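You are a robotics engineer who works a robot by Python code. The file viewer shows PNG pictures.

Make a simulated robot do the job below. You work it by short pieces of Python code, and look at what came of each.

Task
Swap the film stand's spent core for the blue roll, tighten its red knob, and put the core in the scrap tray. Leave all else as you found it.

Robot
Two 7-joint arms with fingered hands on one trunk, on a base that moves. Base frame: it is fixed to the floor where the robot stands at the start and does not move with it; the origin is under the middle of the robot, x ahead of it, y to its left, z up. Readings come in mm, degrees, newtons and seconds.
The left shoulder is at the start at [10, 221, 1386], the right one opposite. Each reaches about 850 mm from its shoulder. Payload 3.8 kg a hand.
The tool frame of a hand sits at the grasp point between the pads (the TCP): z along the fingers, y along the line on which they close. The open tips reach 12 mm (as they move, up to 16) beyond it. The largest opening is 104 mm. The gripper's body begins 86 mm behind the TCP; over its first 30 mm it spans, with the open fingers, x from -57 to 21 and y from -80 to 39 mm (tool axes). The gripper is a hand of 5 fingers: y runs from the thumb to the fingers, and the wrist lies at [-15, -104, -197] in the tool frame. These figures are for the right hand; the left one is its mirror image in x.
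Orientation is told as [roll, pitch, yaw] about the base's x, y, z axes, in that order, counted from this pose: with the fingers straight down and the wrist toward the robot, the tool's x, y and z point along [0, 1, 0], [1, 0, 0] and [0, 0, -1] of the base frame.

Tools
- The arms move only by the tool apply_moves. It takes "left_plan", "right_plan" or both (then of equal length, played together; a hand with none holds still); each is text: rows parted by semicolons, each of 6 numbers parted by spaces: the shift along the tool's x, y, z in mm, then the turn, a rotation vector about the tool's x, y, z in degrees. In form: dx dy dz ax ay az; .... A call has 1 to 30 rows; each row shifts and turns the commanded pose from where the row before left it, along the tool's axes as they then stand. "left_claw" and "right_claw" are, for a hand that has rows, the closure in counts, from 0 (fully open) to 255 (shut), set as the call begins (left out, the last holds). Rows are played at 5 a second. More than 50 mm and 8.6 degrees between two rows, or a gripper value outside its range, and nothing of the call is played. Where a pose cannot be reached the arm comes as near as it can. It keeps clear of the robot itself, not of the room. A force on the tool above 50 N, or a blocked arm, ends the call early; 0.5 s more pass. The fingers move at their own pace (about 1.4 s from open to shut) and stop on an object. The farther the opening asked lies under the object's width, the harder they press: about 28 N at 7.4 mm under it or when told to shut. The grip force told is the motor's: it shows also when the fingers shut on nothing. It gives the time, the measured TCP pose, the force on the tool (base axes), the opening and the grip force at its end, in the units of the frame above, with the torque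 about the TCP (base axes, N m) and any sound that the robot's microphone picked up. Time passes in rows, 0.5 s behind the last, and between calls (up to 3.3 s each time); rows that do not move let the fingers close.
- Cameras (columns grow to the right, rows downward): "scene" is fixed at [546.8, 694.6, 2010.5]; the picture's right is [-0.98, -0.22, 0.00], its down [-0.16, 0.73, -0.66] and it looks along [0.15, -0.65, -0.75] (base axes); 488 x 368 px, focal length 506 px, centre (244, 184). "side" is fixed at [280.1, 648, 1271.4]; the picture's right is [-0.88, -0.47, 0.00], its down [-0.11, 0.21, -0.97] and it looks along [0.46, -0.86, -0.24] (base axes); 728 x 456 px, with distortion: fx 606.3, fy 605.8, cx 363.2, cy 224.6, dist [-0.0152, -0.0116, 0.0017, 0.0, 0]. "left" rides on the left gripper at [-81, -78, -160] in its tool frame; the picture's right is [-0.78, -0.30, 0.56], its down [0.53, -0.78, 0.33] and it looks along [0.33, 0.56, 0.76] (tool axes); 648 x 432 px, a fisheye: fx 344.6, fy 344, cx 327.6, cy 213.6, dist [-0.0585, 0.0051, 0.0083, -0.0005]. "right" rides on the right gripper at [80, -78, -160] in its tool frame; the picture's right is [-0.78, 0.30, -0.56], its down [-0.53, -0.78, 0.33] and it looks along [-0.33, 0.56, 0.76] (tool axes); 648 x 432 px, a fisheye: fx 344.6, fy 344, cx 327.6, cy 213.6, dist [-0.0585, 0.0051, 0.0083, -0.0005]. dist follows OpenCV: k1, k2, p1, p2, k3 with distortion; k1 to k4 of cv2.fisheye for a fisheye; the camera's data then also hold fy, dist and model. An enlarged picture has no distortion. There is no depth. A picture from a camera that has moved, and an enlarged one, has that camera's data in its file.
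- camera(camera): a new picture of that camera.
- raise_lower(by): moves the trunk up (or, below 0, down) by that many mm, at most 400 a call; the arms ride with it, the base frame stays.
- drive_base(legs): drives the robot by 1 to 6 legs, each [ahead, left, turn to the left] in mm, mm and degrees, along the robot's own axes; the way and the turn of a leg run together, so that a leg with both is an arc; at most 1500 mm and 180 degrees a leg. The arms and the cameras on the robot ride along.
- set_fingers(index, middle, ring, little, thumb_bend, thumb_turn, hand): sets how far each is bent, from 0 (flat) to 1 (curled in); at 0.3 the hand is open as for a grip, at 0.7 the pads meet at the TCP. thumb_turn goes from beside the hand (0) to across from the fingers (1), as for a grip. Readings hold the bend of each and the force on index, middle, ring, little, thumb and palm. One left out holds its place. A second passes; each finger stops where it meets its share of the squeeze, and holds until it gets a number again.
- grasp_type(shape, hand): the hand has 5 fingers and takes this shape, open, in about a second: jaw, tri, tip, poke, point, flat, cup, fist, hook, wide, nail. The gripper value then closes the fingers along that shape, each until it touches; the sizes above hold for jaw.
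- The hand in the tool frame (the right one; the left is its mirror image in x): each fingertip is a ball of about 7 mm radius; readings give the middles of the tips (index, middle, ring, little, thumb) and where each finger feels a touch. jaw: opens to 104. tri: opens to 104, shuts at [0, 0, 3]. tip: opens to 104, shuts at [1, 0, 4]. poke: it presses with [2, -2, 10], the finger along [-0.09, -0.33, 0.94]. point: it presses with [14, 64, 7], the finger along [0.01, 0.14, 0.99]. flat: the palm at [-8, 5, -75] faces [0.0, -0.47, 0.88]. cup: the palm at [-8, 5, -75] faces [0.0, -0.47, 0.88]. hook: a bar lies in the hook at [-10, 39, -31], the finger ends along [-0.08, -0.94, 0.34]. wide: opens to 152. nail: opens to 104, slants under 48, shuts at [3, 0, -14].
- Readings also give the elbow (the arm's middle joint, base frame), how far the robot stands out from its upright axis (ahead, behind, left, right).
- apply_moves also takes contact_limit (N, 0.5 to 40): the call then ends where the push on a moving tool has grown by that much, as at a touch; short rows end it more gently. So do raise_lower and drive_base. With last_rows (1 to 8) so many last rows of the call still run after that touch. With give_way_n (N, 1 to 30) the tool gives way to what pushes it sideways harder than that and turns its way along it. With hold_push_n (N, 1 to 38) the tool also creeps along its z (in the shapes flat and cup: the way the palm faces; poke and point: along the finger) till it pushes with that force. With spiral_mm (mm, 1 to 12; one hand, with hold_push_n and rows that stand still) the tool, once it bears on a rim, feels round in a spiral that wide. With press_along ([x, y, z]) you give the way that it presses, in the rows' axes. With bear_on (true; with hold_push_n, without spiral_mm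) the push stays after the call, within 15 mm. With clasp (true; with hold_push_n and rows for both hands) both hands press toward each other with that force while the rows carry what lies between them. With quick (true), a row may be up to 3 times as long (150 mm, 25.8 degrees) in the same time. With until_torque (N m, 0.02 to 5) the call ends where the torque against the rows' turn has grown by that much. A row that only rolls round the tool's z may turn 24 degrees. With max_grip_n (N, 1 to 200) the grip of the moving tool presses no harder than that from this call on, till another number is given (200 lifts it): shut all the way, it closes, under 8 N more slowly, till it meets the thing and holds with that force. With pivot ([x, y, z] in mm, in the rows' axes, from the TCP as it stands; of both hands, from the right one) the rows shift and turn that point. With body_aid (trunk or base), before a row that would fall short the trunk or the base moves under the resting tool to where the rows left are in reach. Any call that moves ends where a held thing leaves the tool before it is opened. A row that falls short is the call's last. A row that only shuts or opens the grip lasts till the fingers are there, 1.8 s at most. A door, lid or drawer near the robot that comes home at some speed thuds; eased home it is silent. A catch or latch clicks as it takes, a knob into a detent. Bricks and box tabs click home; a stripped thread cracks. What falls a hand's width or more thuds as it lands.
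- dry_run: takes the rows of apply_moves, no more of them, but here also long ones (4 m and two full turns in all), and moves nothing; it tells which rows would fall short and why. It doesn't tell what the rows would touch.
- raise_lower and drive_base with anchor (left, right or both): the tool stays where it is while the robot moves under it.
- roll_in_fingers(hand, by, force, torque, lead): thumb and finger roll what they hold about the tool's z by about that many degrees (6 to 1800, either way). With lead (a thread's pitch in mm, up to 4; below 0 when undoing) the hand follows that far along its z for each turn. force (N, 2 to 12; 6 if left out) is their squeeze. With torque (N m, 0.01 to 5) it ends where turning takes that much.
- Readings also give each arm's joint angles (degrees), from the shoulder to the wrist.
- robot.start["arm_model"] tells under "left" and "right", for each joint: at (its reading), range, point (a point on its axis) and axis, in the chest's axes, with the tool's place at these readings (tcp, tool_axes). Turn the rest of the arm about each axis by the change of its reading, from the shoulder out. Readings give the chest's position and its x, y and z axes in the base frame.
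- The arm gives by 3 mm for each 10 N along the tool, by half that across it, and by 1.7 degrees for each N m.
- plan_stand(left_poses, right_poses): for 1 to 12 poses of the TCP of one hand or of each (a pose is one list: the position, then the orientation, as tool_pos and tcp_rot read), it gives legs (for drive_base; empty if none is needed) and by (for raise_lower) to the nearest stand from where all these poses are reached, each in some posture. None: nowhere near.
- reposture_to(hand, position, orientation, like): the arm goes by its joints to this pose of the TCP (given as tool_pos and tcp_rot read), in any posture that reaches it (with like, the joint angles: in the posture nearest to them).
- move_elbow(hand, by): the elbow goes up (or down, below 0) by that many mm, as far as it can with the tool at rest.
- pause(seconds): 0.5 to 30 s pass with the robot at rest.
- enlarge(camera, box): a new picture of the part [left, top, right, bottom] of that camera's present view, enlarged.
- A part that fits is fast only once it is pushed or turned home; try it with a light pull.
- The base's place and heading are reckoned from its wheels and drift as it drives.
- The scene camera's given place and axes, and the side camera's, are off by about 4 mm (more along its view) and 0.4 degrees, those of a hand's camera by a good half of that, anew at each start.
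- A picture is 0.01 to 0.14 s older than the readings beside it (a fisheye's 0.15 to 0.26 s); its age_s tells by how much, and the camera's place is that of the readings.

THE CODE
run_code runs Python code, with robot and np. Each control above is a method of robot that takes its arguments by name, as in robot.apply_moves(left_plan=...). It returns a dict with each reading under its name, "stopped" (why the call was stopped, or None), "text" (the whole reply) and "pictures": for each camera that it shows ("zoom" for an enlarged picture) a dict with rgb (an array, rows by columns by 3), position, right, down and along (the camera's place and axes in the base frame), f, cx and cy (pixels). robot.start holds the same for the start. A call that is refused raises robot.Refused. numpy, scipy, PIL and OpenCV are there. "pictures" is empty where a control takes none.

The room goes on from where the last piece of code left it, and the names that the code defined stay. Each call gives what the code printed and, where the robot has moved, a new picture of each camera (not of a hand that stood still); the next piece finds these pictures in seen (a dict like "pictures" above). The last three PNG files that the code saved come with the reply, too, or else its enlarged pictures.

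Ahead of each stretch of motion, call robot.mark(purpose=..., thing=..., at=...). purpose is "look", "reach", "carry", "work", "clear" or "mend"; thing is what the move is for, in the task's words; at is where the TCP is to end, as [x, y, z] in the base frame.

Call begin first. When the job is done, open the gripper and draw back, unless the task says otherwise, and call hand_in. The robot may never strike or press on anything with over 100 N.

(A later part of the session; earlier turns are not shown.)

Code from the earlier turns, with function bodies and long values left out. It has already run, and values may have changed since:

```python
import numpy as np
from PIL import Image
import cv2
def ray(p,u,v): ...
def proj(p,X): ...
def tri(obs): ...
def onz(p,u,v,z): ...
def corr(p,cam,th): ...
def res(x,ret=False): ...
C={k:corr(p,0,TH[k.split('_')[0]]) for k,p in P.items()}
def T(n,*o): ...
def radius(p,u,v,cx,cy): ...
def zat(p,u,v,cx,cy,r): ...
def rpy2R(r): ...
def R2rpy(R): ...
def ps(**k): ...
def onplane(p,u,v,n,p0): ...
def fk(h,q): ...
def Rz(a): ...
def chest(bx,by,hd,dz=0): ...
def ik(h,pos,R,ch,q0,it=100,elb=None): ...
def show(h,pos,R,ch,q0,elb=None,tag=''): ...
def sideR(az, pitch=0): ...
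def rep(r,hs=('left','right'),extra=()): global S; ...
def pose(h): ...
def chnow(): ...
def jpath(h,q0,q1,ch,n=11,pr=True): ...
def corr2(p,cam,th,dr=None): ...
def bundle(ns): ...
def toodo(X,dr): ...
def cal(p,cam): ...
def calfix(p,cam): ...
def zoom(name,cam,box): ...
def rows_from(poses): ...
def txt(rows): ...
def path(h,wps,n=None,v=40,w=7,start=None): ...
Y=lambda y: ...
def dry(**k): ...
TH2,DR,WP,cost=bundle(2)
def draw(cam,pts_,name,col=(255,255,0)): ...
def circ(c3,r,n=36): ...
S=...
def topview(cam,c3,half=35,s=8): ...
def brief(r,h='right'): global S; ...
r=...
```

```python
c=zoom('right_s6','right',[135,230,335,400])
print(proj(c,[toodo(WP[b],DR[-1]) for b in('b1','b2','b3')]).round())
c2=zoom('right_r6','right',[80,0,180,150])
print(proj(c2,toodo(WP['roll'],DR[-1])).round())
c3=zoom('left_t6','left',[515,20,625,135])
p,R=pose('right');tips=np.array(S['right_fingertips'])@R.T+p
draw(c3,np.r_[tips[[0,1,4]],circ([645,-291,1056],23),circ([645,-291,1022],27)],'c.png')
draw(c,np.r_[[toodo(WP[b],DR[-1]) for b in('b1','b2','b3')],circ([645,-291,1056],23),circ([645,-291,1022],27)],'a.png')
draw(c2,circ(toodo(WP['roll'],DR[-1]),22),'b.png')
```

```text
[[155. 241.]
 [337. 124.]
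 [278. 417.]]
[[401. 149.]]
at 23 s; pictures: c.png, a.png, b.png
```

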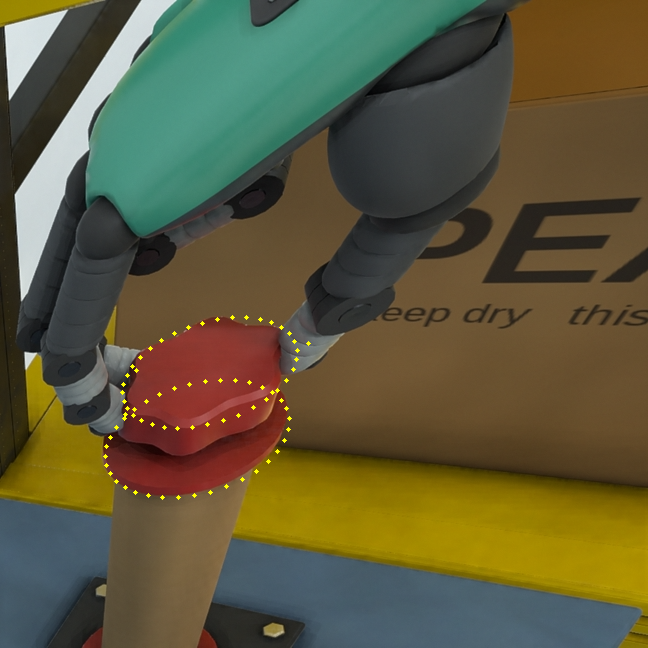

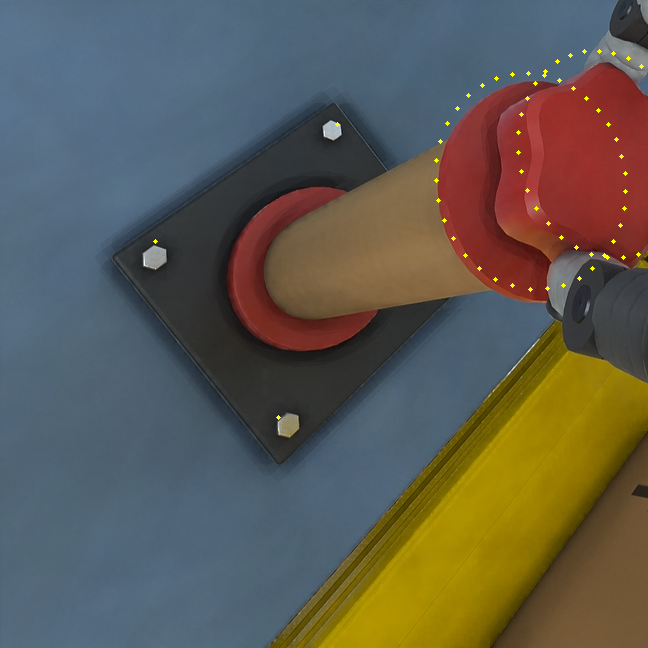

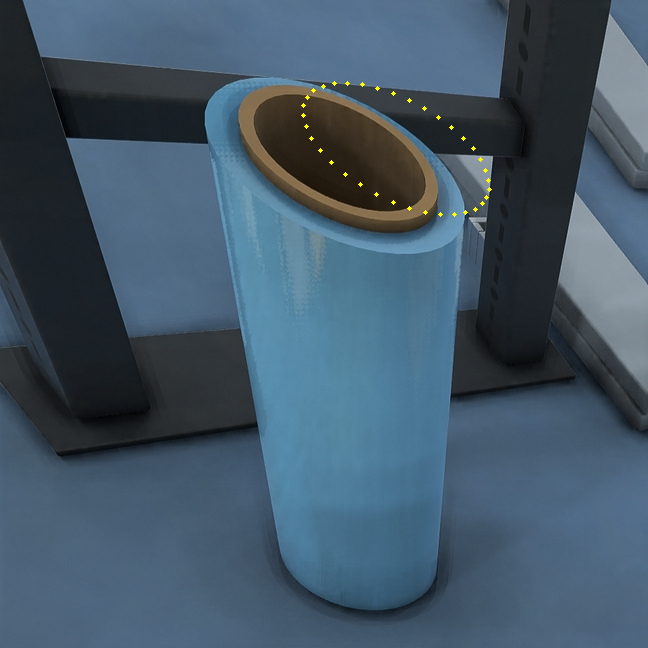

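```python
ANG=[12,22,22,22,22,14,6]
def back(sign,dz=0,claw=112):
    rows=[[0,0,0,0,0,0]]+[[0,0,dz/7,0,0,sign*a] for a in ANG]
    return brief(robot.apply_moves(right_plan=txt(rows),right_claw=claw))
def undo(rise=1.0,pull=2.0):
    rows=[[0]*6]+[[0,0,-rise*a/120-(pull/2 if i>=4 and i<6 else 0),0,0,-a] for i,a in enumerate(ANG)]+[[0]*6]*2
    r=brief(robot.apply_moves(right_plan=txt(rows),right_claw=255));print('   mean F',r.get('right_mean force'));return r
r=back(1)
r=undo()
d=zoom('side_t7','side',[400,130,490,240]);draw(d,np.r_[circ([645,-291,1055],23),circ([645,-291,1021],27)],'c.png')
zoom('right_t7','right',[225,190,385,390]);Image.fromarray(C['right_t7']['rgb']).save('b.png')
```

```text
t 27.4 stop: None [643.5, -291.2, 1052.3] [0.3, 0.1, -88.9] F [-0.3, -0.2, 0.0] M [0.03, 0.02, 0.0] w 58.3 elb [307.2, -234.9, 1195.2] touch None []
t 30.6 stop: None [644.7, -294.0, 1053.2] [-0.1, 0.0, 31.1] F [-1.6, -4.0, -4.9] M [-0.03, 0.05, -0.03] w 31.5 elb [236.9, -345.7, 1218.1] touch [[8.4, 19.5, 4.9], [-7.2, 21.2, 3.2], None, None, [2.5, -21.0, 2.9]] []
   mean F [-1.7, -5.07, -4.16]
at 31 s; pictures: scene, side, c.png, b.png
```

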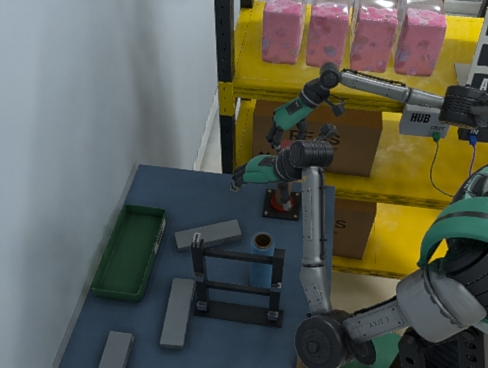

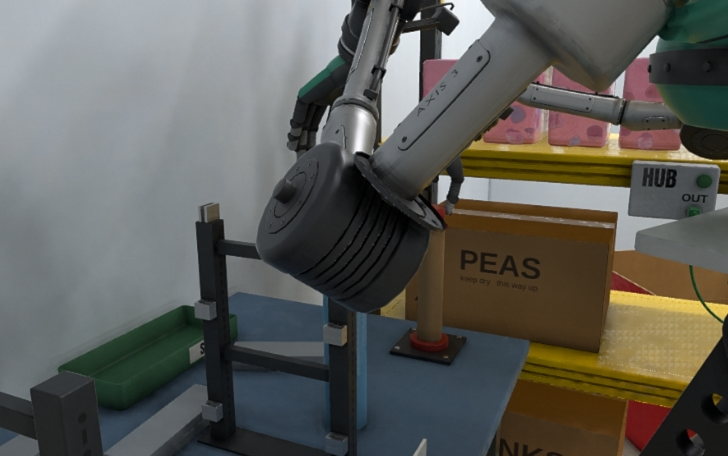

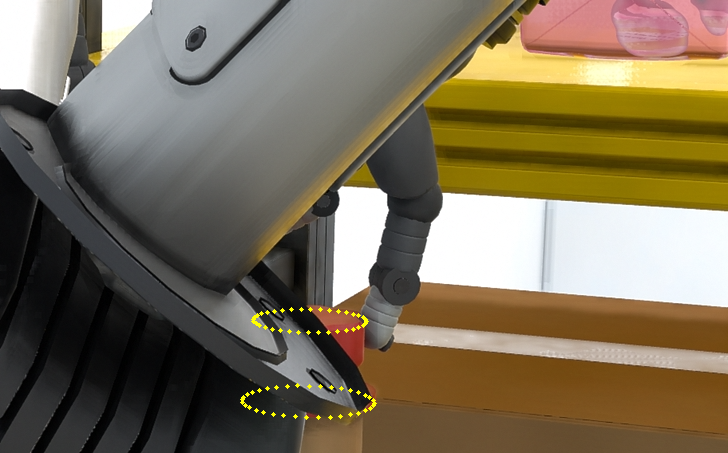

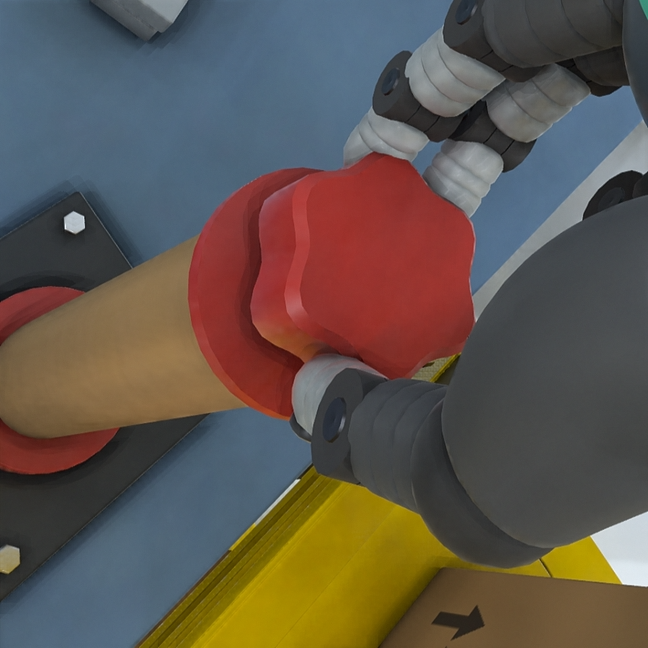

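```python
def stroke_rows(y0,y1,dxy,dzs,ang=ANG):
    a=np.r_[0,np.cumsum(ang)]/np.sum(ang)
    z=np.r_[0,np.cumsum(dzs)]
    return rows_from([(np.array([dxy[0]*s,dxy[1]*s,zz]),Y(y0+(y1-y0)*s)) for s,zz in zip(a,z)])
FR=np.array(ANG)/120;OFF=np.array([.7,-2.2]);PULL=np.array([0,0,0,0,.5,.5,0])
Z1=np.zeros((1,6))
def back2(off,dz): return brief(robot.apply_moves(right_plan=txt(np.r_[Z1,stroke_rows(31,-89,-off,FR*dz)]),right_claw=112))
def undo2(rise=.9,pull=2.0):
    r=brief(robot.apply_moves(right_plan=txt(np.r_[Z1,stroke_rows(-89,31,OFF,FR*rise+PULL*pull),Z1,Z1]),right_claw=255));print('   mean F',r.get('right_mean force'));return r
nst=2;off=np.zeros(2)
for i in range(3):
    r=back2(off,-2.0);off=OFF
    if r['stopped']:break
    r=undo2();nst+=1
    if r['stopped'] or r['right_mean force'][2]>-2.2:break
print(nst)
d=zoom('side_t7','side',[400,130,490,240]);draw(d,np.r_[circ([645,-291,1055],23),circ([645,-291,1021],27)],'c.png')
zoom('right_t7','right',[225,190,385,390]);Image.fromarray(C['right_t7']['rgb']).save('b.png')
```

```text
t 35.5 stop: None [643.1, -291.7, 1054.1] [0.1, 0.1, -88.7] F [0.3, -1.0, -0.3] M [0.04, 0.0, 0.04] w 58.2 elb [305.0, -238.3, 1199.2] touch None []
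t 38.9 stop: None [645.6, -294.6, 1053.6] [0.1, 0.0, 31.1] F [-2.8, -1.9, -4.5] M [-0.06, 0.03, 0.0] w 30.8 elb [235.2, -348.3, 1218.2] touch [[8.4, 20.2, 4.5], [-6.2, 20.6, 5.3], None, None, [2.0, -20.7, 3.1]] []
   mean F [-2.47, -1.53, -3.94]
t 42.3 stop: None [644.2, -291.9, 1052.8] [0.3, -0.1, -88.8] F [-0.1, -1.0, 0.4] M [0.01, 0.01, -0.05] w 58.1 elb [305.8, -238.8, 1195.5] touch None []
t 45.2 stop: None [644.2, -294.4, 1053.6] [0.1, 0.0, 31.0] F [-2.1, -2.4, -5.5] M [-0.05, 0.0, -0.01] w 30.9 elb [237.8, -352.1, 1218.0] touch [[8.9, 18.8, 3.8], [-6.9, 22.5, 2.9], None, None, [2.6, -21.0, 3.9]] []
   mean F [-2.54, -1.92, -4.19]
t 49.2 stop: None [643.8, -292.5, 1054.4] [0.2, 0.2, -89.2] F [0.0, -0.8, -0.5] M [0.0, 0.01, 0.02] w 58.2 elb [307.6, -242.9, 1197.3] touch None []
t 52.1 stop: None [642.2, -293.8, 1056.5] [0.0, 0.2, 31.1] F [-2.8, 1.8, -3.2] M [0.01, -0.01, 0.02] w 33.1 elb [234.4, -350.6, 1221.1] touch [[8.3, 20.9, 4.4], [-10.5, 23.3, 2.9], None, None, [0.6, -19.4, 2.8]] []
   mean F [-3.05, 1.03, -2.71]
5
at 52 s; pictures: scene, side, c.png, b.png
```

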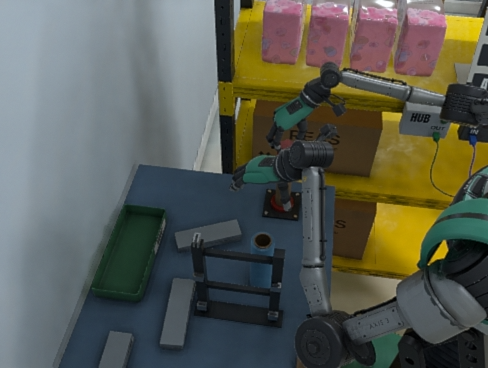

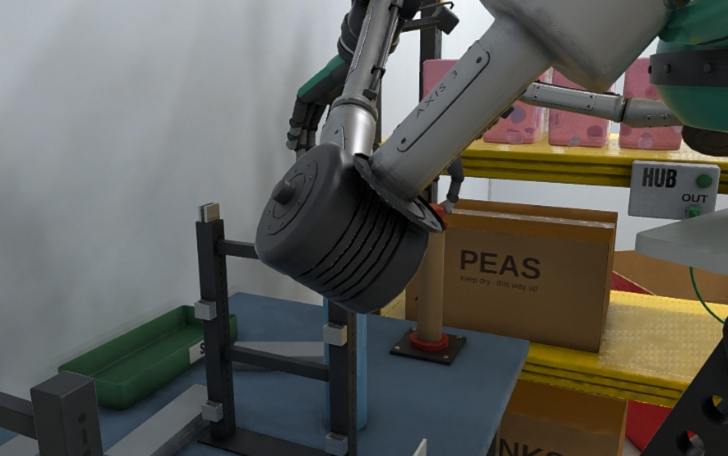

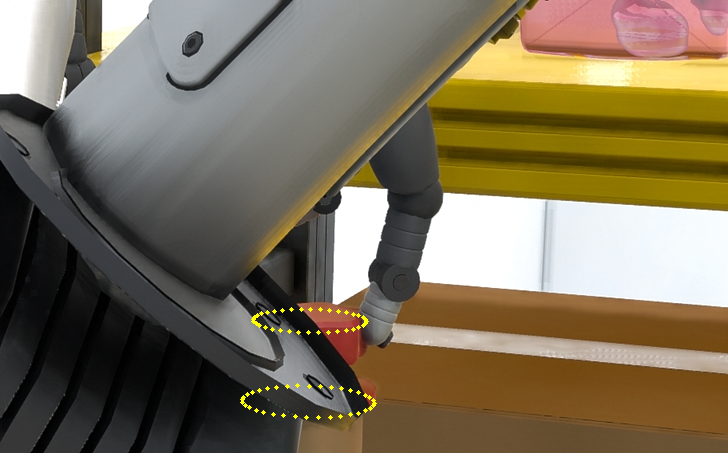

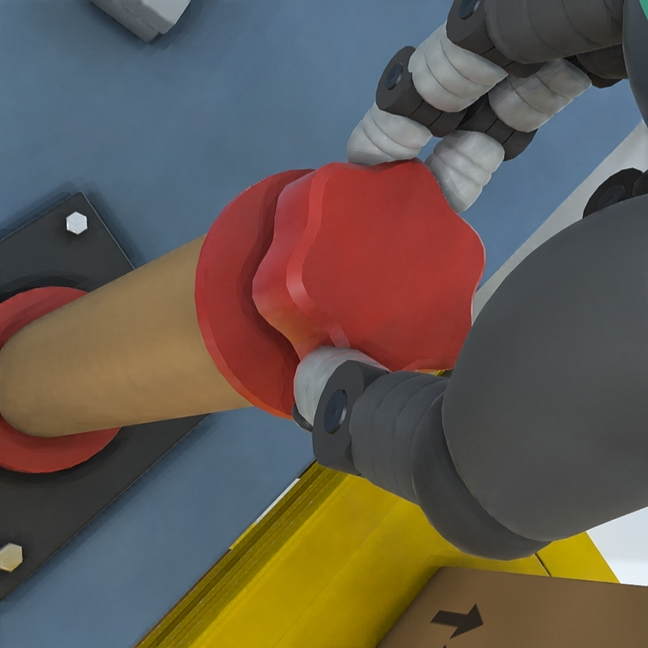

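```python
r=brief(robot.apply_moves(right_plan='0 0 -2 0 0 0; 0 0 0 0 0 0; 0 0 0 0 0 0'));print(r.get('right_mean force'))
d=zoom('side_t7','side',[400,130,490,240]);draw(d,np.r_[circ([645,-291,1055],23),circ([645,-291,1021],27)],'c.png')
```

```text
t 53.0 stop: None [642.3, -293.8, 1056.8] [0.0, 0.1, 31.0] F [-2.8, 0.5, -6.6] M [0.03, 0.02, -0.05] w 33.0 elb [234.4, -350.6, 1221.1] touch [[8.6, 20.9, 4.0], [-9.4, 23.1, 3.4], None, None, [0.4, -20.1, 3.6]] []
[-2.41, 0.96, -6.78]
at 53 s; pictures: scene, side, c.png
```

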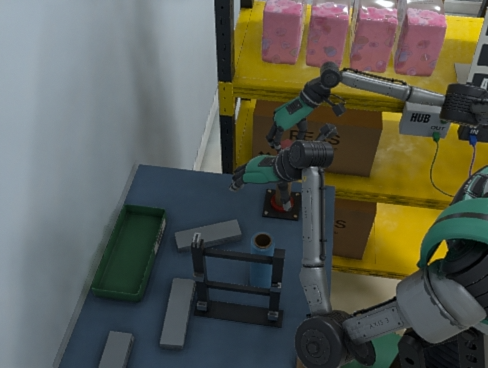

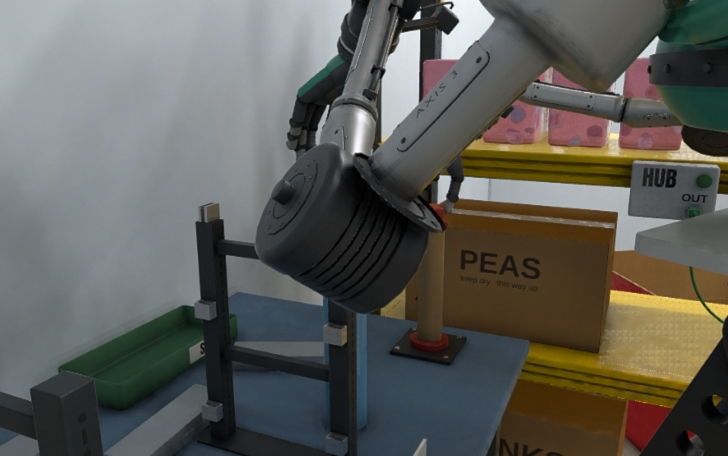

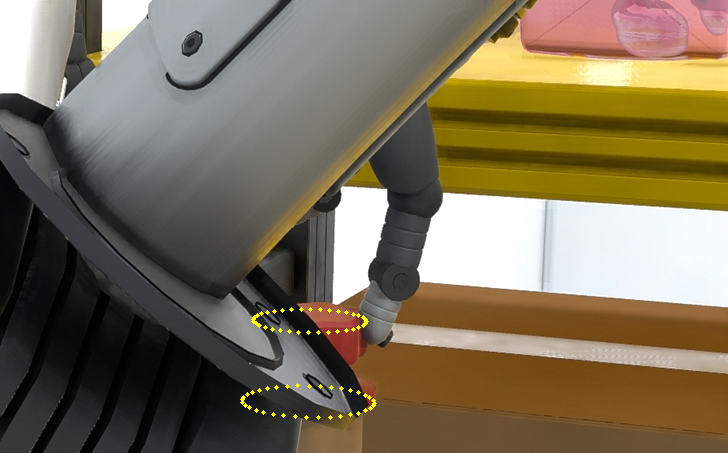

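```python
c=zoom('right_t8','right',[225,190,385,390])
Image.fromarray(topview(c,[644,-293,1059],s=8)).save('a.png')
```

```text
at 53 s; pictures: a.png
```

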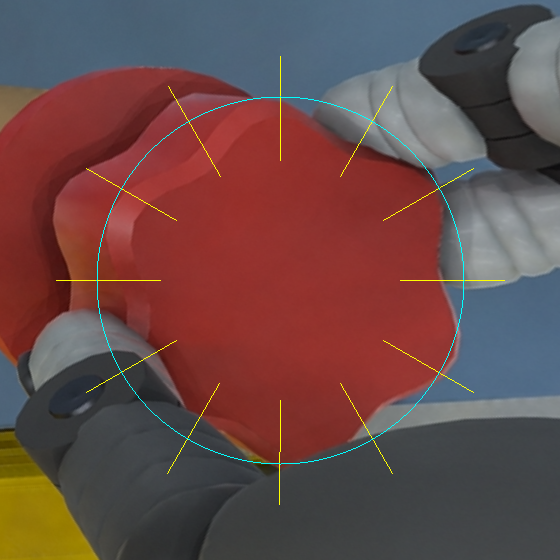

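```python
OFF2=np.array([0.,-2.0])
A88=[12,20,22,20,14];F88=np.array(A88)/88
r=brief(robot.apply_moves(right_plan=txt(np.r_[Z1,stroke_rows(31,-57,-OFF*.7,F88*-4.5,A88)]),right_claw=112))
r=brief(robot.apply_moves(right_plan=txt(np.r_[Z1,stroke_rows(-57,31,OFF2*.7,F88*.6+np.array([0,0,.5,.5,0])*3,A88),Z1,Z1]),right_claw=255));print('   mean F',r.get('right_mean force'))
tot=572+88;OFF=OFF2
for i in range(3):
    if r['stopped'] or r['right_mean force'][2]>-2.5:break
    r=back2(OFF,-3.0)
    if r['stopped']:break
    r=undo2(.8,3.0);tot+=120
print(tot)
d=zoom('side_t7','side',[400,130,490,240]);draw(d,np.r_[circ([645,-291,1055],23),circ([645,-291,1021],27)],'c.png')
zoom('right_t7','right',[225,190,385,390]);Image.fromarray(C['right_t7']['rgb']).save('b.png')
c3=zoom('left_t7','left',[515,20,625,135]);Image.fromarray(c3['rgb']).save('a.png')
```

```text
t 56.5 stop: None [644.8, -292.2, 1055.4] [0.5, -0.1, -56.9] F [0.1, -0.9, 0.2] M [0.03, -0.01, -0.03] w 57.9 elb [262.6, -286.6, 1181.3] touch None []
t 59.4 stop: None [642.8, -292.2, 1056.0] [-0.1, 0.1, 31.2] F [-1.7, 1.7, -4.0] M [-0.01, -0.01, -0.07] w 30.4 elb [233.7, -352.1, 1223.9] touch [[8.0, 19.2, 4.6], [-7.1, 19.8, 4.0], None, None, [-1.0, -20.6, 3.0]] []
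   mean F [-2.97, 2.92, -4.06]
t 62.8 stop: None [644.9, -291.0, 1055.9] [0.4, 0.2, -89.0] F [0.3, -0.5, -0.2] M [-0.01, 0.0, -0.03] w 57.9 elb [304.8, -243.6, 1200.7] touch None []
t 66.0 stop: None [642.8, -293.5, 1057.1] [-0.4, -0.3, 31.1] F [-2.9, 0.6, -5.3] M [0.0, 0.01, -0.05] w 31.5 elb [230.7, -352.7, 1224.0] touch [[7.0, 21.5, 4.0], [-7.2, 21.0, 3.7], None, None, [-0.6, -19.8, 3.3]] []
   mean F [-2.65, 1.28, -4.82]
t 69.5 stop: None [644.1, -292.0, 1055.6] [0.2, -0.1, -89.1] F [-0.3, 0.1, 0.0] M [-0.03, 0.01, -0.03] w 58.8 elb [307.0, -250.9, 1203.8] touch None []
t 72.9 stop: None [643.7, -294.0, 1056.7] [-0.4, -0.1, 31.2] F [-2.7, -1.1, -4.9] M [-0.04, 0.02, -0.04] w 31.1 elb [231.7, -356.1, 1228.3] touch [[6.7, 21.2, 4.3], [-7.7, 19.7, 4.2], None, None, [0.0, -19.7, 3.9]] []
   mean F [-2.18, -0.15, -4.51]
t 76.5 stop: None [643.5, -291.3, 1057.1] [0.1, 0.0, -89.2] F [1.4, 0.9, 0.2] M [-0.02, -0.02, 0.02] w 59.0 elb [306.9, -251.4, 1205.4] touch None []
t 79.6 stop: None [643.5, -291.4, 1057.4] [0.0, 0.0, 31.5] F [-2.9, 1.2, -3.0] M [-0.01, 0.04, -0.03] w 31.4 elb [234.2, -357.4, 1225.0] touch [[7.1, 19.9, 4.0], [-8.8, 18.7, 3.4], None, None, [0.7, -21.6, 3.4]] []
   mean F [-2.75, 1.11, -3.01]
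1020
at 80 s; pictures: scene, side, c.png, b.png, a.png
```

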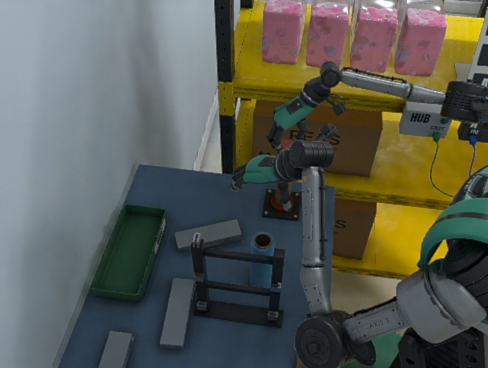

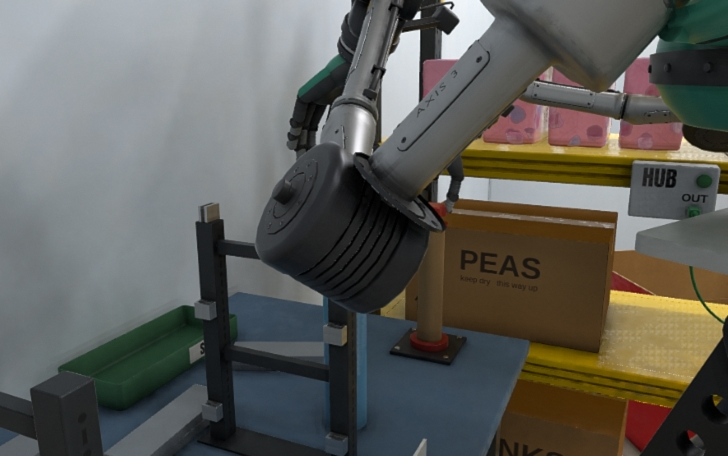

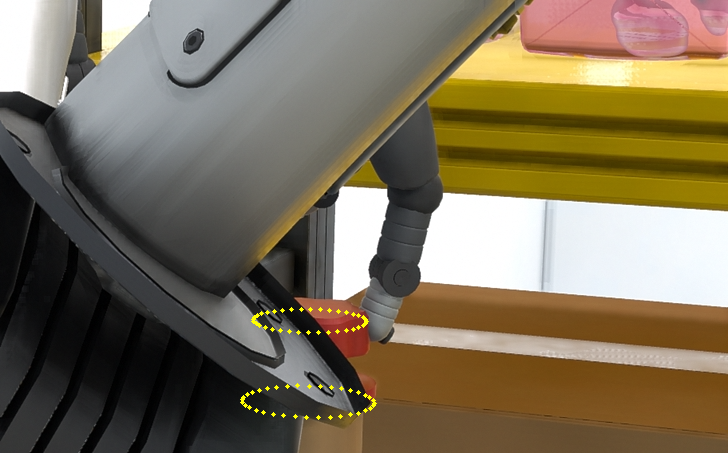

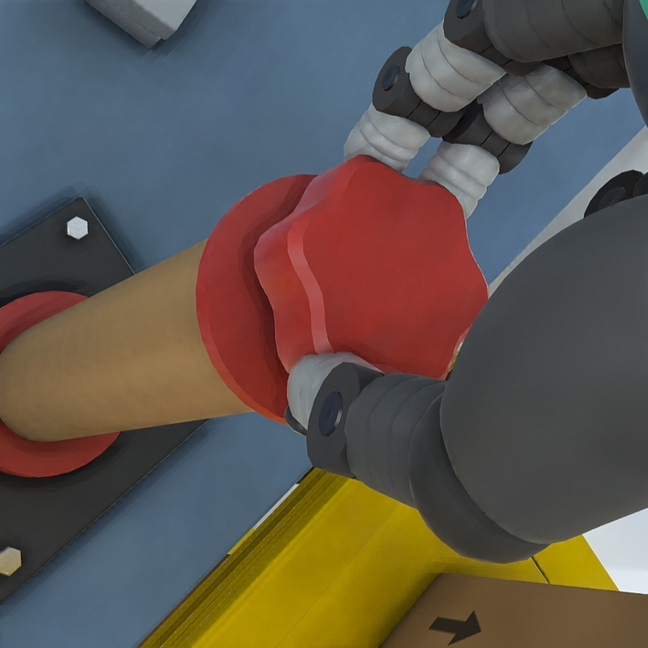

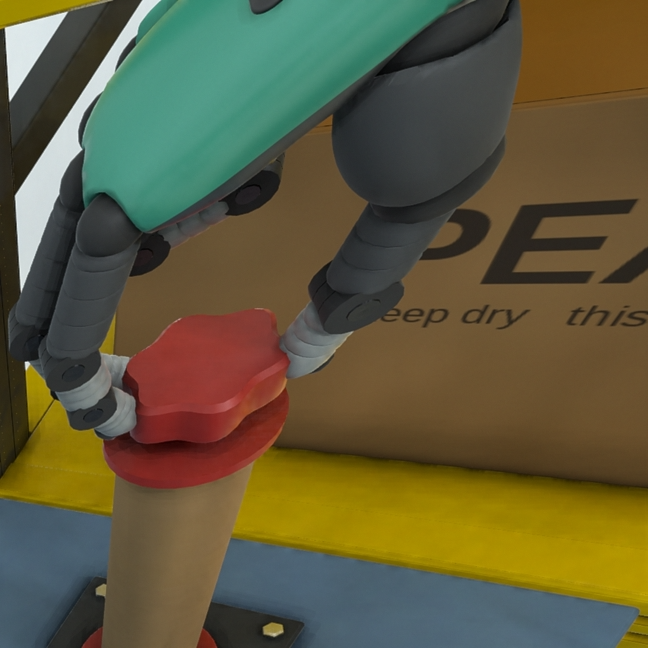

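```python
r=brief(robot.apply_moves(right_plan='0 0 -2 0 0 0; 0 0 0 0 0 0; 0 0 0 0 0 0'));print(r.get('right_mean force'))
d=zoom('side_t7','side',[400,130,490,240]);draw(d,np.r_[circ([645,-291,1055],23),circ([645,-291,1021],27)],'c.png')
```

```text
t 80.3 stop: None [643.4, -291.3, 1057.7] [0.0, 0.1, 31.4] F [-2.5, 1.9, -6.5] M [0.01, 0.0, -0.02] w 31.3 elb [234.2, -357.4, 1225.0] touch [[6.4, 20.5, 3.5], [-9.1, 18.6, 4.5], None, None, [-0.2, -20.6, 3.0]] []
[-2.78, 1.34, -5.84]
at 80 s; pictures: scene, side, c.png
```

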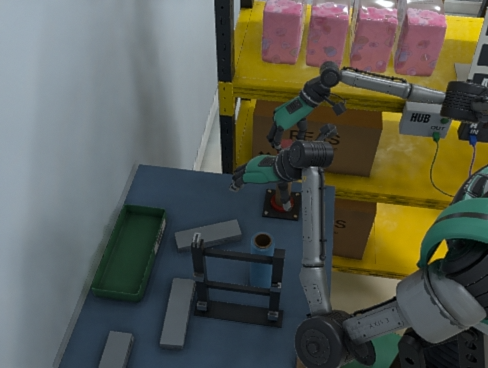

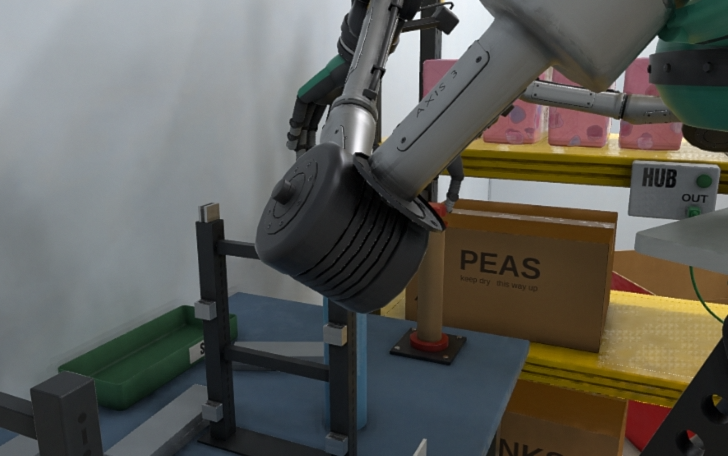

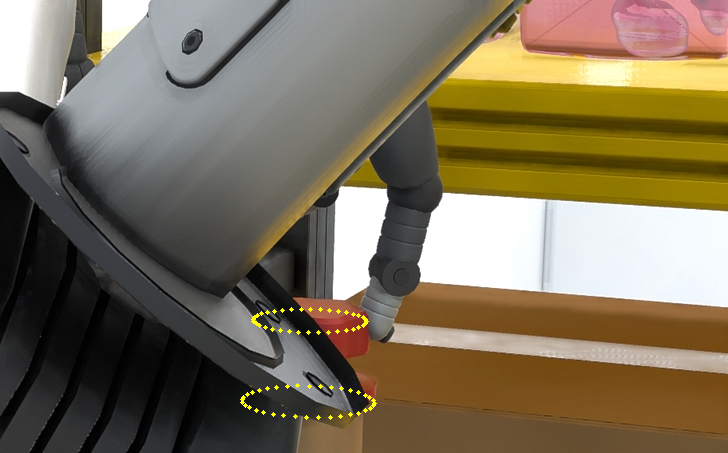

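```python
dz=-5.3
for i in range(4):
    r=back2(OFF,dz);dz=-4.0
    if r['stopped']:break
    r=undo2(.7,4.0);tot+=120
    if r['stopped'] or r['right_mean force'][2]>-2.2:break
print(tot)
d=zoom('side_t7','side',[400,130,490,240]);draw(d,np.r_[circ([645,-291,1055],23),circ([645,-291,1021],27)],'c.png')
zoom('right_t7','right',[225,190,385,390]);Image.fromarray(C['right_t7']['rgb']).save('b.png')
c3=zoom('left_t7','left',[515,20,625,135]);Image.fromarray(c3['rgb']).save('a.png')
```

```text
t 83.9 stop: None [644.1, -291.8, 1055.6] [0.1, -0.1, -88.8] F [-1.0, -0.1, -0.3] M [0.0, 0.04, 0.0] w 57.9 elb [310.2, -250.3, 1206.2] touch None []
Traceback (most recent call last):
  File "code37", line 6, in <module>
    r=undo2(.7,4.0);tot+=120
  File "code32", line 10, in undo2
    r=brief(robot.apply_moves(right_plan=txt(np.r_[Z1,stroke_rows(-89,31,OFF,FR*rise+PULL*pull),Z1,Z1]),right_claw=255));print('   mean F',r.get('right_mean force'));return r
            ~~~~~~~~~~~~~~~~~^^^^^^^^^^^^^^^^^^^^^^^^^^^^^^^^^^^^^^^^^^^^^^^^^^^^^^^^^^^^^^^^^^^^^^^^^^^^^^^^^^^^^^^^^^
Refused: row 6 steps farther than a row can; nothing moved
at 84 s; pictures: scene, right, side
```

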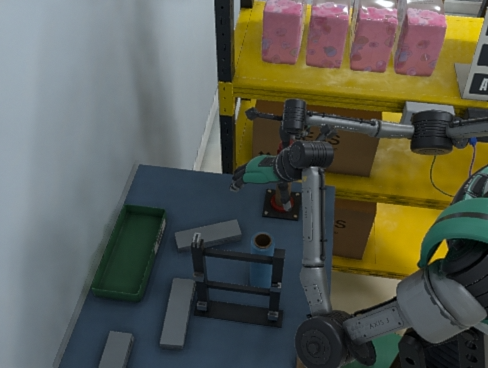

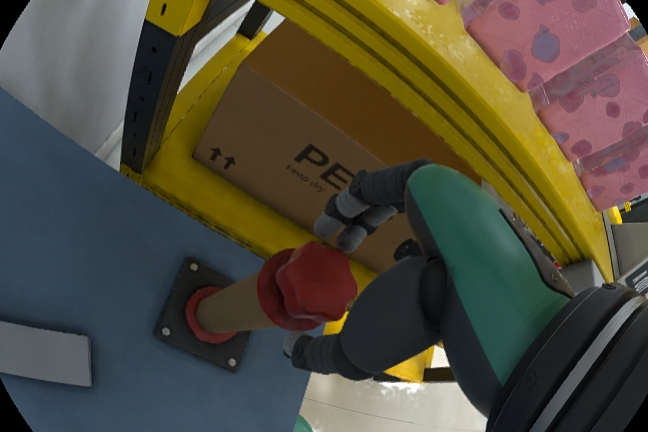

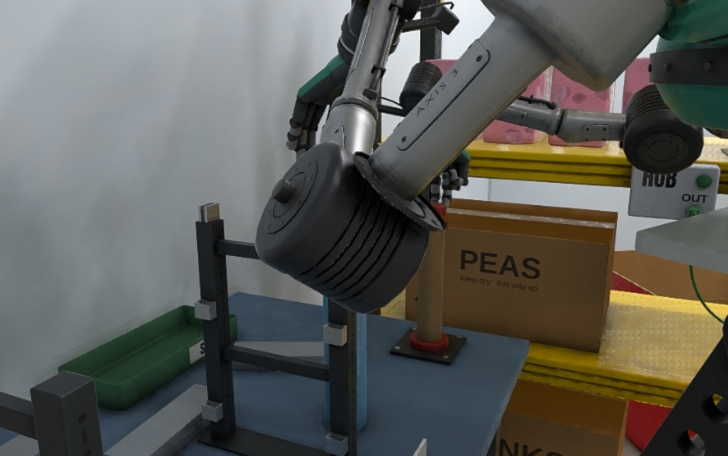

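```python
PULL=np.array([0,0,.1,.2,.25,.25,.2])
for i in range(4):
    if i>0:
        r=back2(OFF,-4.0)
        if r['stopped']:break
    r=undo2(.7,4.0);tot+=120
    if r['stopped'] or r['right_mean force'][2]>-2.2:break
print(tot)
d=zoom('side_t7','side',[400,130,490,240]);draw(d,np.r_[circ([645,-291,1055],23),circ([645,-291,1021],27)],'c.png')
zoom('right_t7','right',[225,190,385,390]);Image.fromarray(C['right_t7']['rgb']).save('b.png')
c3=zoom('left_t7','left',[515,20,625,135]);Image.fromarray(c3['rgb']).save('a.png')
```

```text
t 87.1 stop: None [643.2, -292.9, 1056.7] [-0.2, 0.2, 31.1] F [-2.0, 1.7, -6.1] M [-0.02, 0.01, -0.01] w 31.9 elb [235.2, -355.9, 1227.5] touch [[5.7, 22.2, 3.0], [-9.5, 18.8, 5.0], None, None, [1.1, -21.8, 2.7]] []
   mean F [-2.09, 1.01, -6.54]
t 90.6 stop: None [646.6, -291.6, 1056.6] [0.1, 0.2, -88.9] F [-0.2, -0.3, 0.6] M [0.01, 0.02, -0.01] w 59.5 elb [307.5, -251.9, 1208.0] touch None []
t 94.2 stop: None [642.8, -292.6, 1057.8] [0.1, -0.3, 31.2] F [-3.2, 1.6, -5.7] M [0.0, 0.0, -0.07] w 30.0 elb [234.3, -356.4, 1227.9] touch [[6.9, 21.2, 4.1], [-8.8, 20.1, 4.4], None, None, [1.1, -19.8, 2.8]] []
   mean F [-3.29, 2.55, -5.52]
t 98.0 stop: None [643.7, -291.0, 1057.8] [0.3, 0.2, -89.1] F [1.8, -0.3, 0.3] M [0.04, -0.01, 0.01] w 59.6 elb [308.7, -252.0, 1207.1] touch None []
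t 101.1 stop: None [642.3, -292.3, 1059.7] [-0.4, -0.1, 31.4] F [-2.3, 2.2, -6.4] M [0.01, -0.04, -0.04] w 29.7 elb [231.4, -356.7, 1225.7] touch [[5.5, 20.3, 3.9], [-8.2, 19.5, 3.9], None, None, [-0.1, -20.5, 2.7]] []
   mean F [-2.37, 2.48, -7.16]
t 105.0 stop: None [644.3, -291.9, 1059.8] [0.4, 0.0, -89.2] F [0.1, -0.5, -0.1] M [0.0, -0.02, 0.0] w 57.6 elb [306.5, -253.0, 1209.6] touch None []
t 108.5 stop: None [644.4, -293.0, 1064.0] [-0.2, -0.1, 31.1] F [-1.3, 0.1, 0.1] M [0.01, 0.0, 0.0] w 32.7 elb [230.5, -359.5, 1230.9] touch [[5.3, 21.5, 3.7], [-7.8, 20.1, 4.3], None, None, [0.4, -20.7, 2.9]] []
   mean F [-0.58, 0.12, -0.42]
1500
at 109 s; pictures: scene, right, side, c.png, b.png, a.png
```

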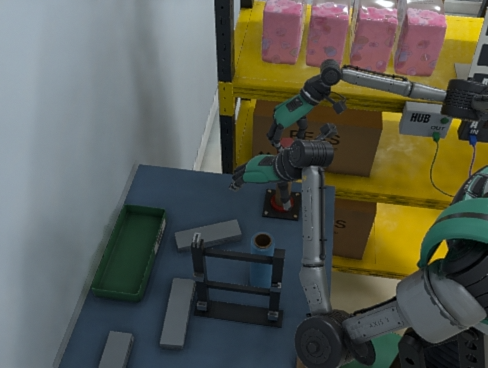

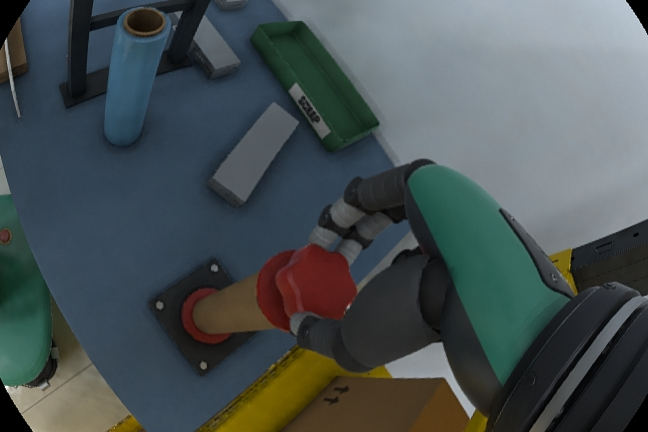

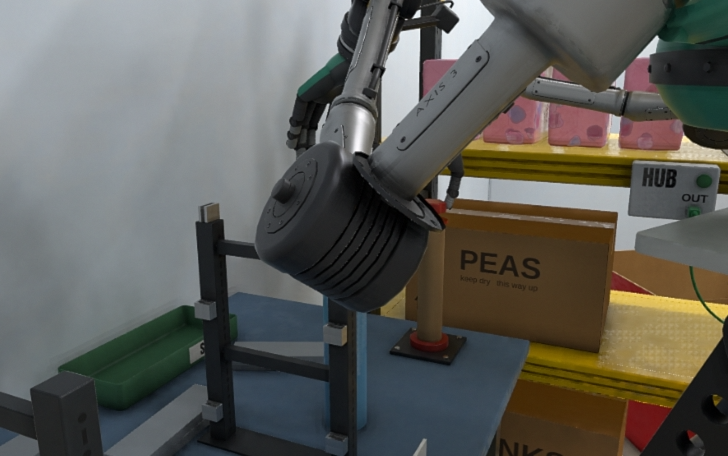

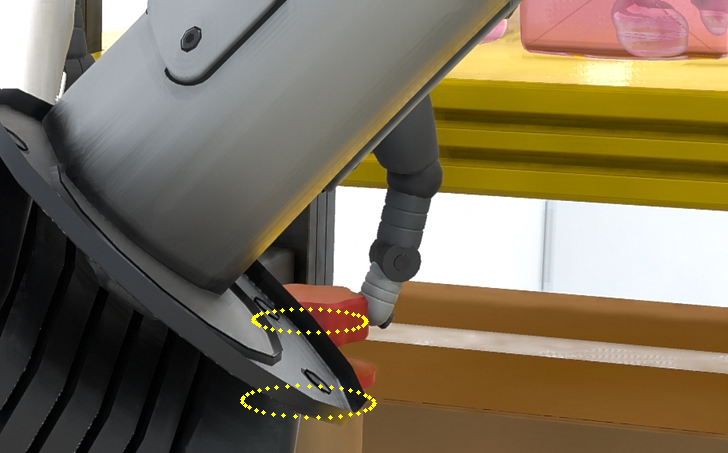

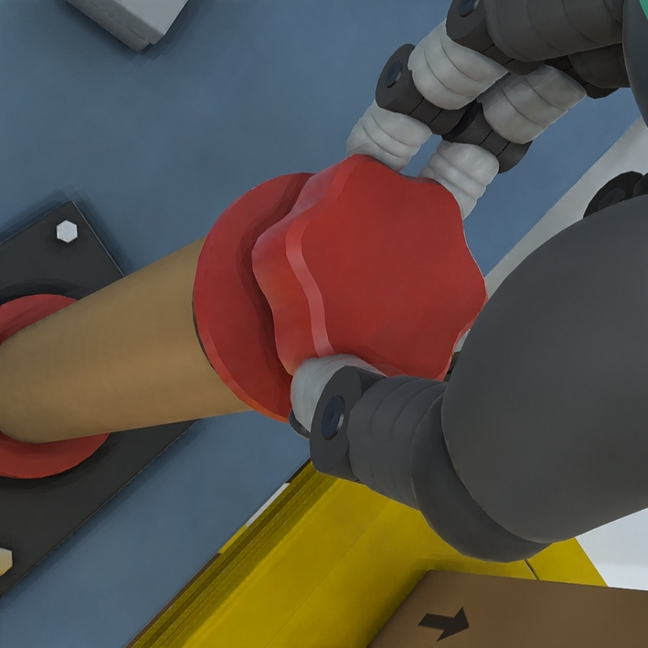

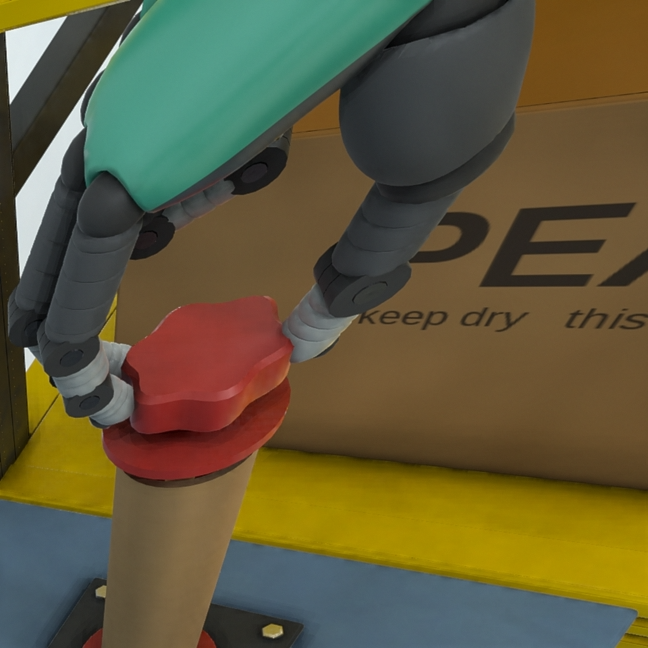

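```python
KOFF=pose('right');print(KOFF[0],S['right_joint angles'])
zoom('right_off','right',[135,230,335,400]);zoom('left_off','left',[500,40,625,230]);zoom('right_offk','right',[225,190,385,390])
robot.mark(purpose='carry',thing='red knob',at=[644,-293,1104])
r=brief(robot.apply_moves(right_plan='0 0 -6 0 0 0; 0 0 -10 0 0 0; 0 0 -14 0 0 0; 0 0 -10 0 0 0; 0 0 0 0 0 0'))
a=zoom('left_up','left',[525,20,615,125]);b=zoom('right_up2','right',[205,215,365,375]);d=zoom('side_t7','side',[400,150,490,240])
```

```text
[ 644.4 -293.  1064. ] [49.3, 30.2, -46.5, 77.1, 69.2, -65.6, -29.7]
t 109.8 stop: None [644.1, -294.5, 1104.3] [-0.1, -0.2, 30.8] F [0.2, 1.5, -1.2] M [0.01, 0.02, 0.0] w 32.2 elb [237.1, -365.2, 1240.9] touch [[7.8, 22.3, 4.6], [-6.6, 20.1, 4.4], None, None, [0.2, -20.4, 3.2]] []
at 110 s; pictures: scene, right, side, 124_zoom.png, 125_zoom.png, 126_zoom.png
```

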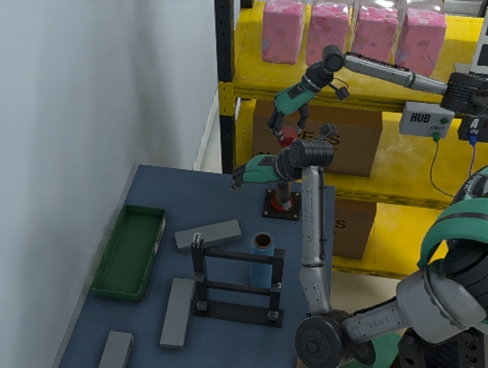

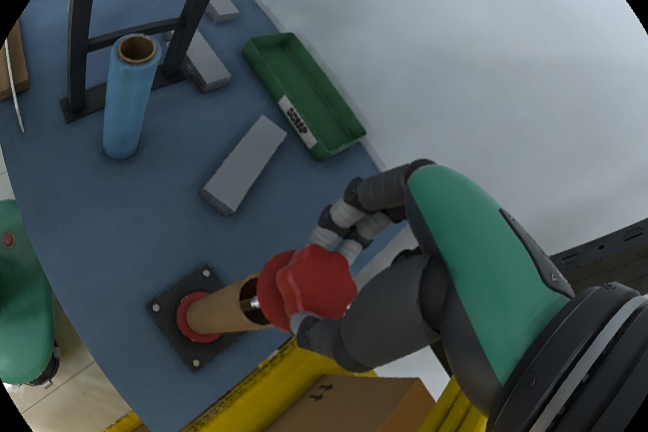

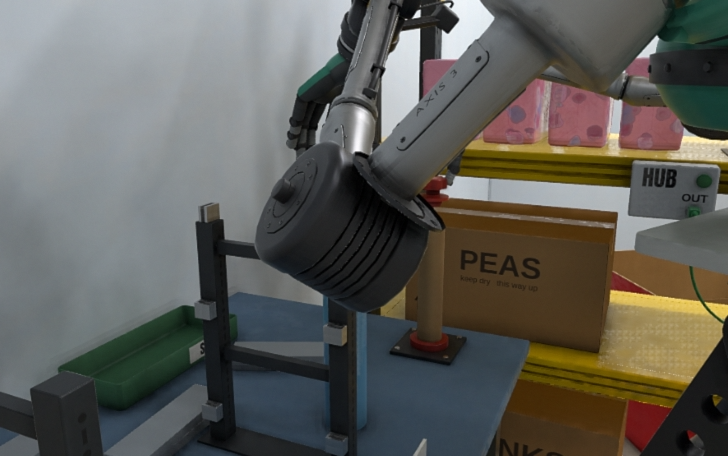

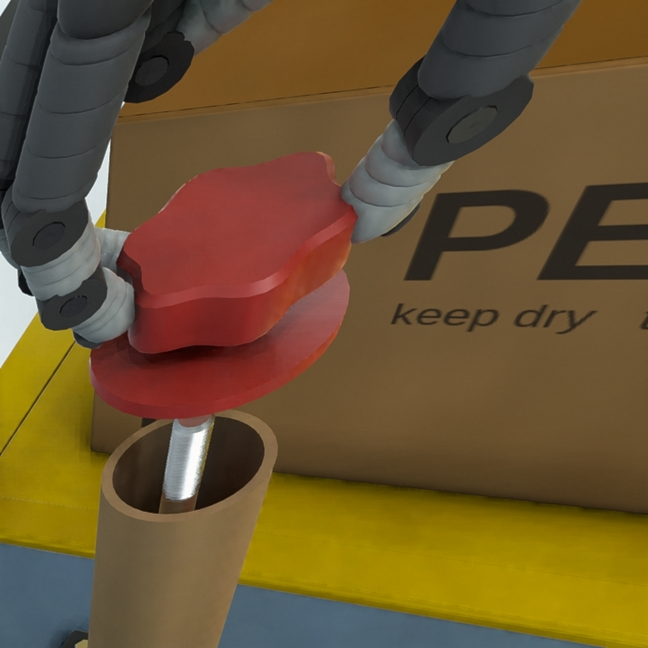

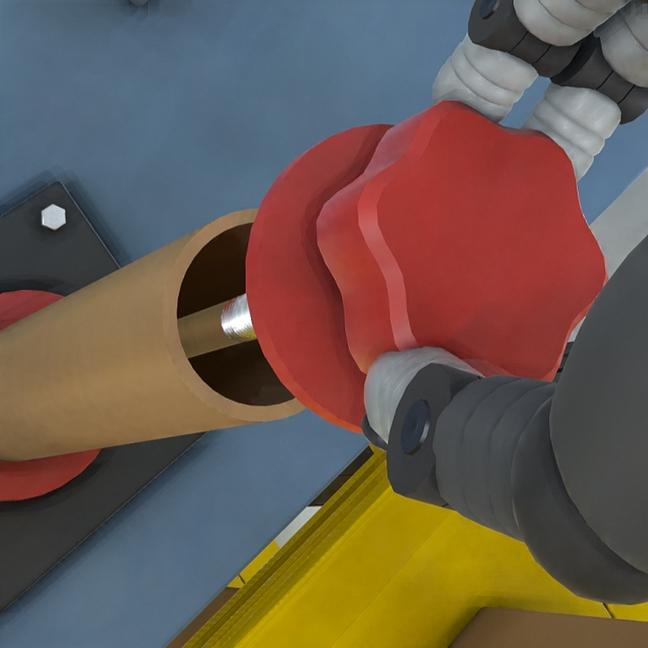

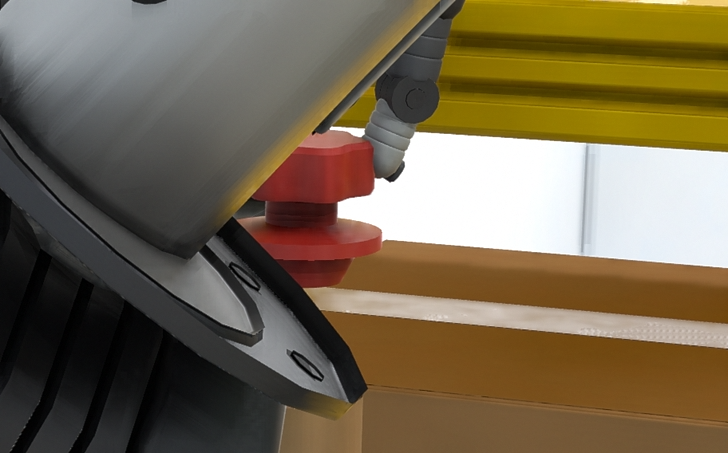

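```python
def P6(p,R): return [float(v) for v in list(p)+list(R2rpy(R))]
for xy in ([630,-150],[660,-150],[600,-150]):
  for az in (-15,0,15):
    r=robot.plan_stand(right_poses=[P6(xy+[z],sideR(az)) for z in (905,960)]);print(xy,az,R2rpy(sideR(az)).round(),r['legs'],r['by'])
rl=path('left',[([645,-291,1075],Y(-75))]);rr=path('right',[([480,-325,1100],Y(10))],n=6);print(len(rl))
rr=np.r_[rr,np.zeros((len(rl)-6,6))]
dry(left_plan=rl,right_plan=rr)
ex=np.array([[0,0,72,0,0,0],[0,0,-245,0,0,0]]);dry(left_plan=np.r_[rl,ex],right_plan=np.r_[rr,0*ex])
```

```text
[630, -150] -15 [  90.    0. -105.] [[75.0, 0.0, 0.0]] -300.0
[630, -150] 0 [ 90.   0. -90.] [[0.0, 75.0, 0.0]] -100.0
[630, -150] 15 [ 90.   0. -75.] [[0.0, 75.0, 0.0]] -100.0
[660, -150] -15 [  90.    0. -105.] [[75.0, 75.0, 0.0]] -300.0
[660, -150] 0 [ 90.   0. -90.] [[0.0, 75.0, 0.0]] -100.0
[660, -150] 15 [ 90.   0. -75.] [[0.0, 75.0, 0.0]] -100.0
[600, -150] -15 [  90.    0. -105.] [[0.0, 75.0, 0.0]] -100.0
[600, -150] 0 [ 90.   0. -90.] [] -100.0
[600, -150] 15 [ 90.   0. -75.] [] -100.0
9
every row is in reach
left fingertips at the last pose, as now bent (base frame): [[655.0, -350.0, 1072.0], [671.0, -347.0, 1071.0], [688.0, -343.0, 1075.0], [702.0, -336.0, 1094.0], [630.0, -236.0, 1073.0]]
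right fingertips at the last pose, as now bent (base frame): [[503.0, -312.0, 1096.0], [505.0, -329.0, 1096.0], [481.0, -350.0, 1166.0], [481.0, -362.0, 1170.0], [456.0, -328.0, 1097.0]]
every row is in reach
left fingertips at the last pose, as now bent (base frame): [[655.0, -349.0, 1245.0], [671.0, -346.0, 1244.0], [688.0, -343.0, 1248.0], [702.0, -336.0, 1267.0], [630.0, -235.0, 1246.0]]
right fingertips at the last pose, as now bent (base frame): [[503.0, -312.0, 1096.0], [505.0, -329.0, 1096.0], [481.0, -350.0, 1166.0], [481.0, -362.0, 1170.0], [456.0, -328.0, 1097.0]]
at 110 s; pictures: scene, side
```

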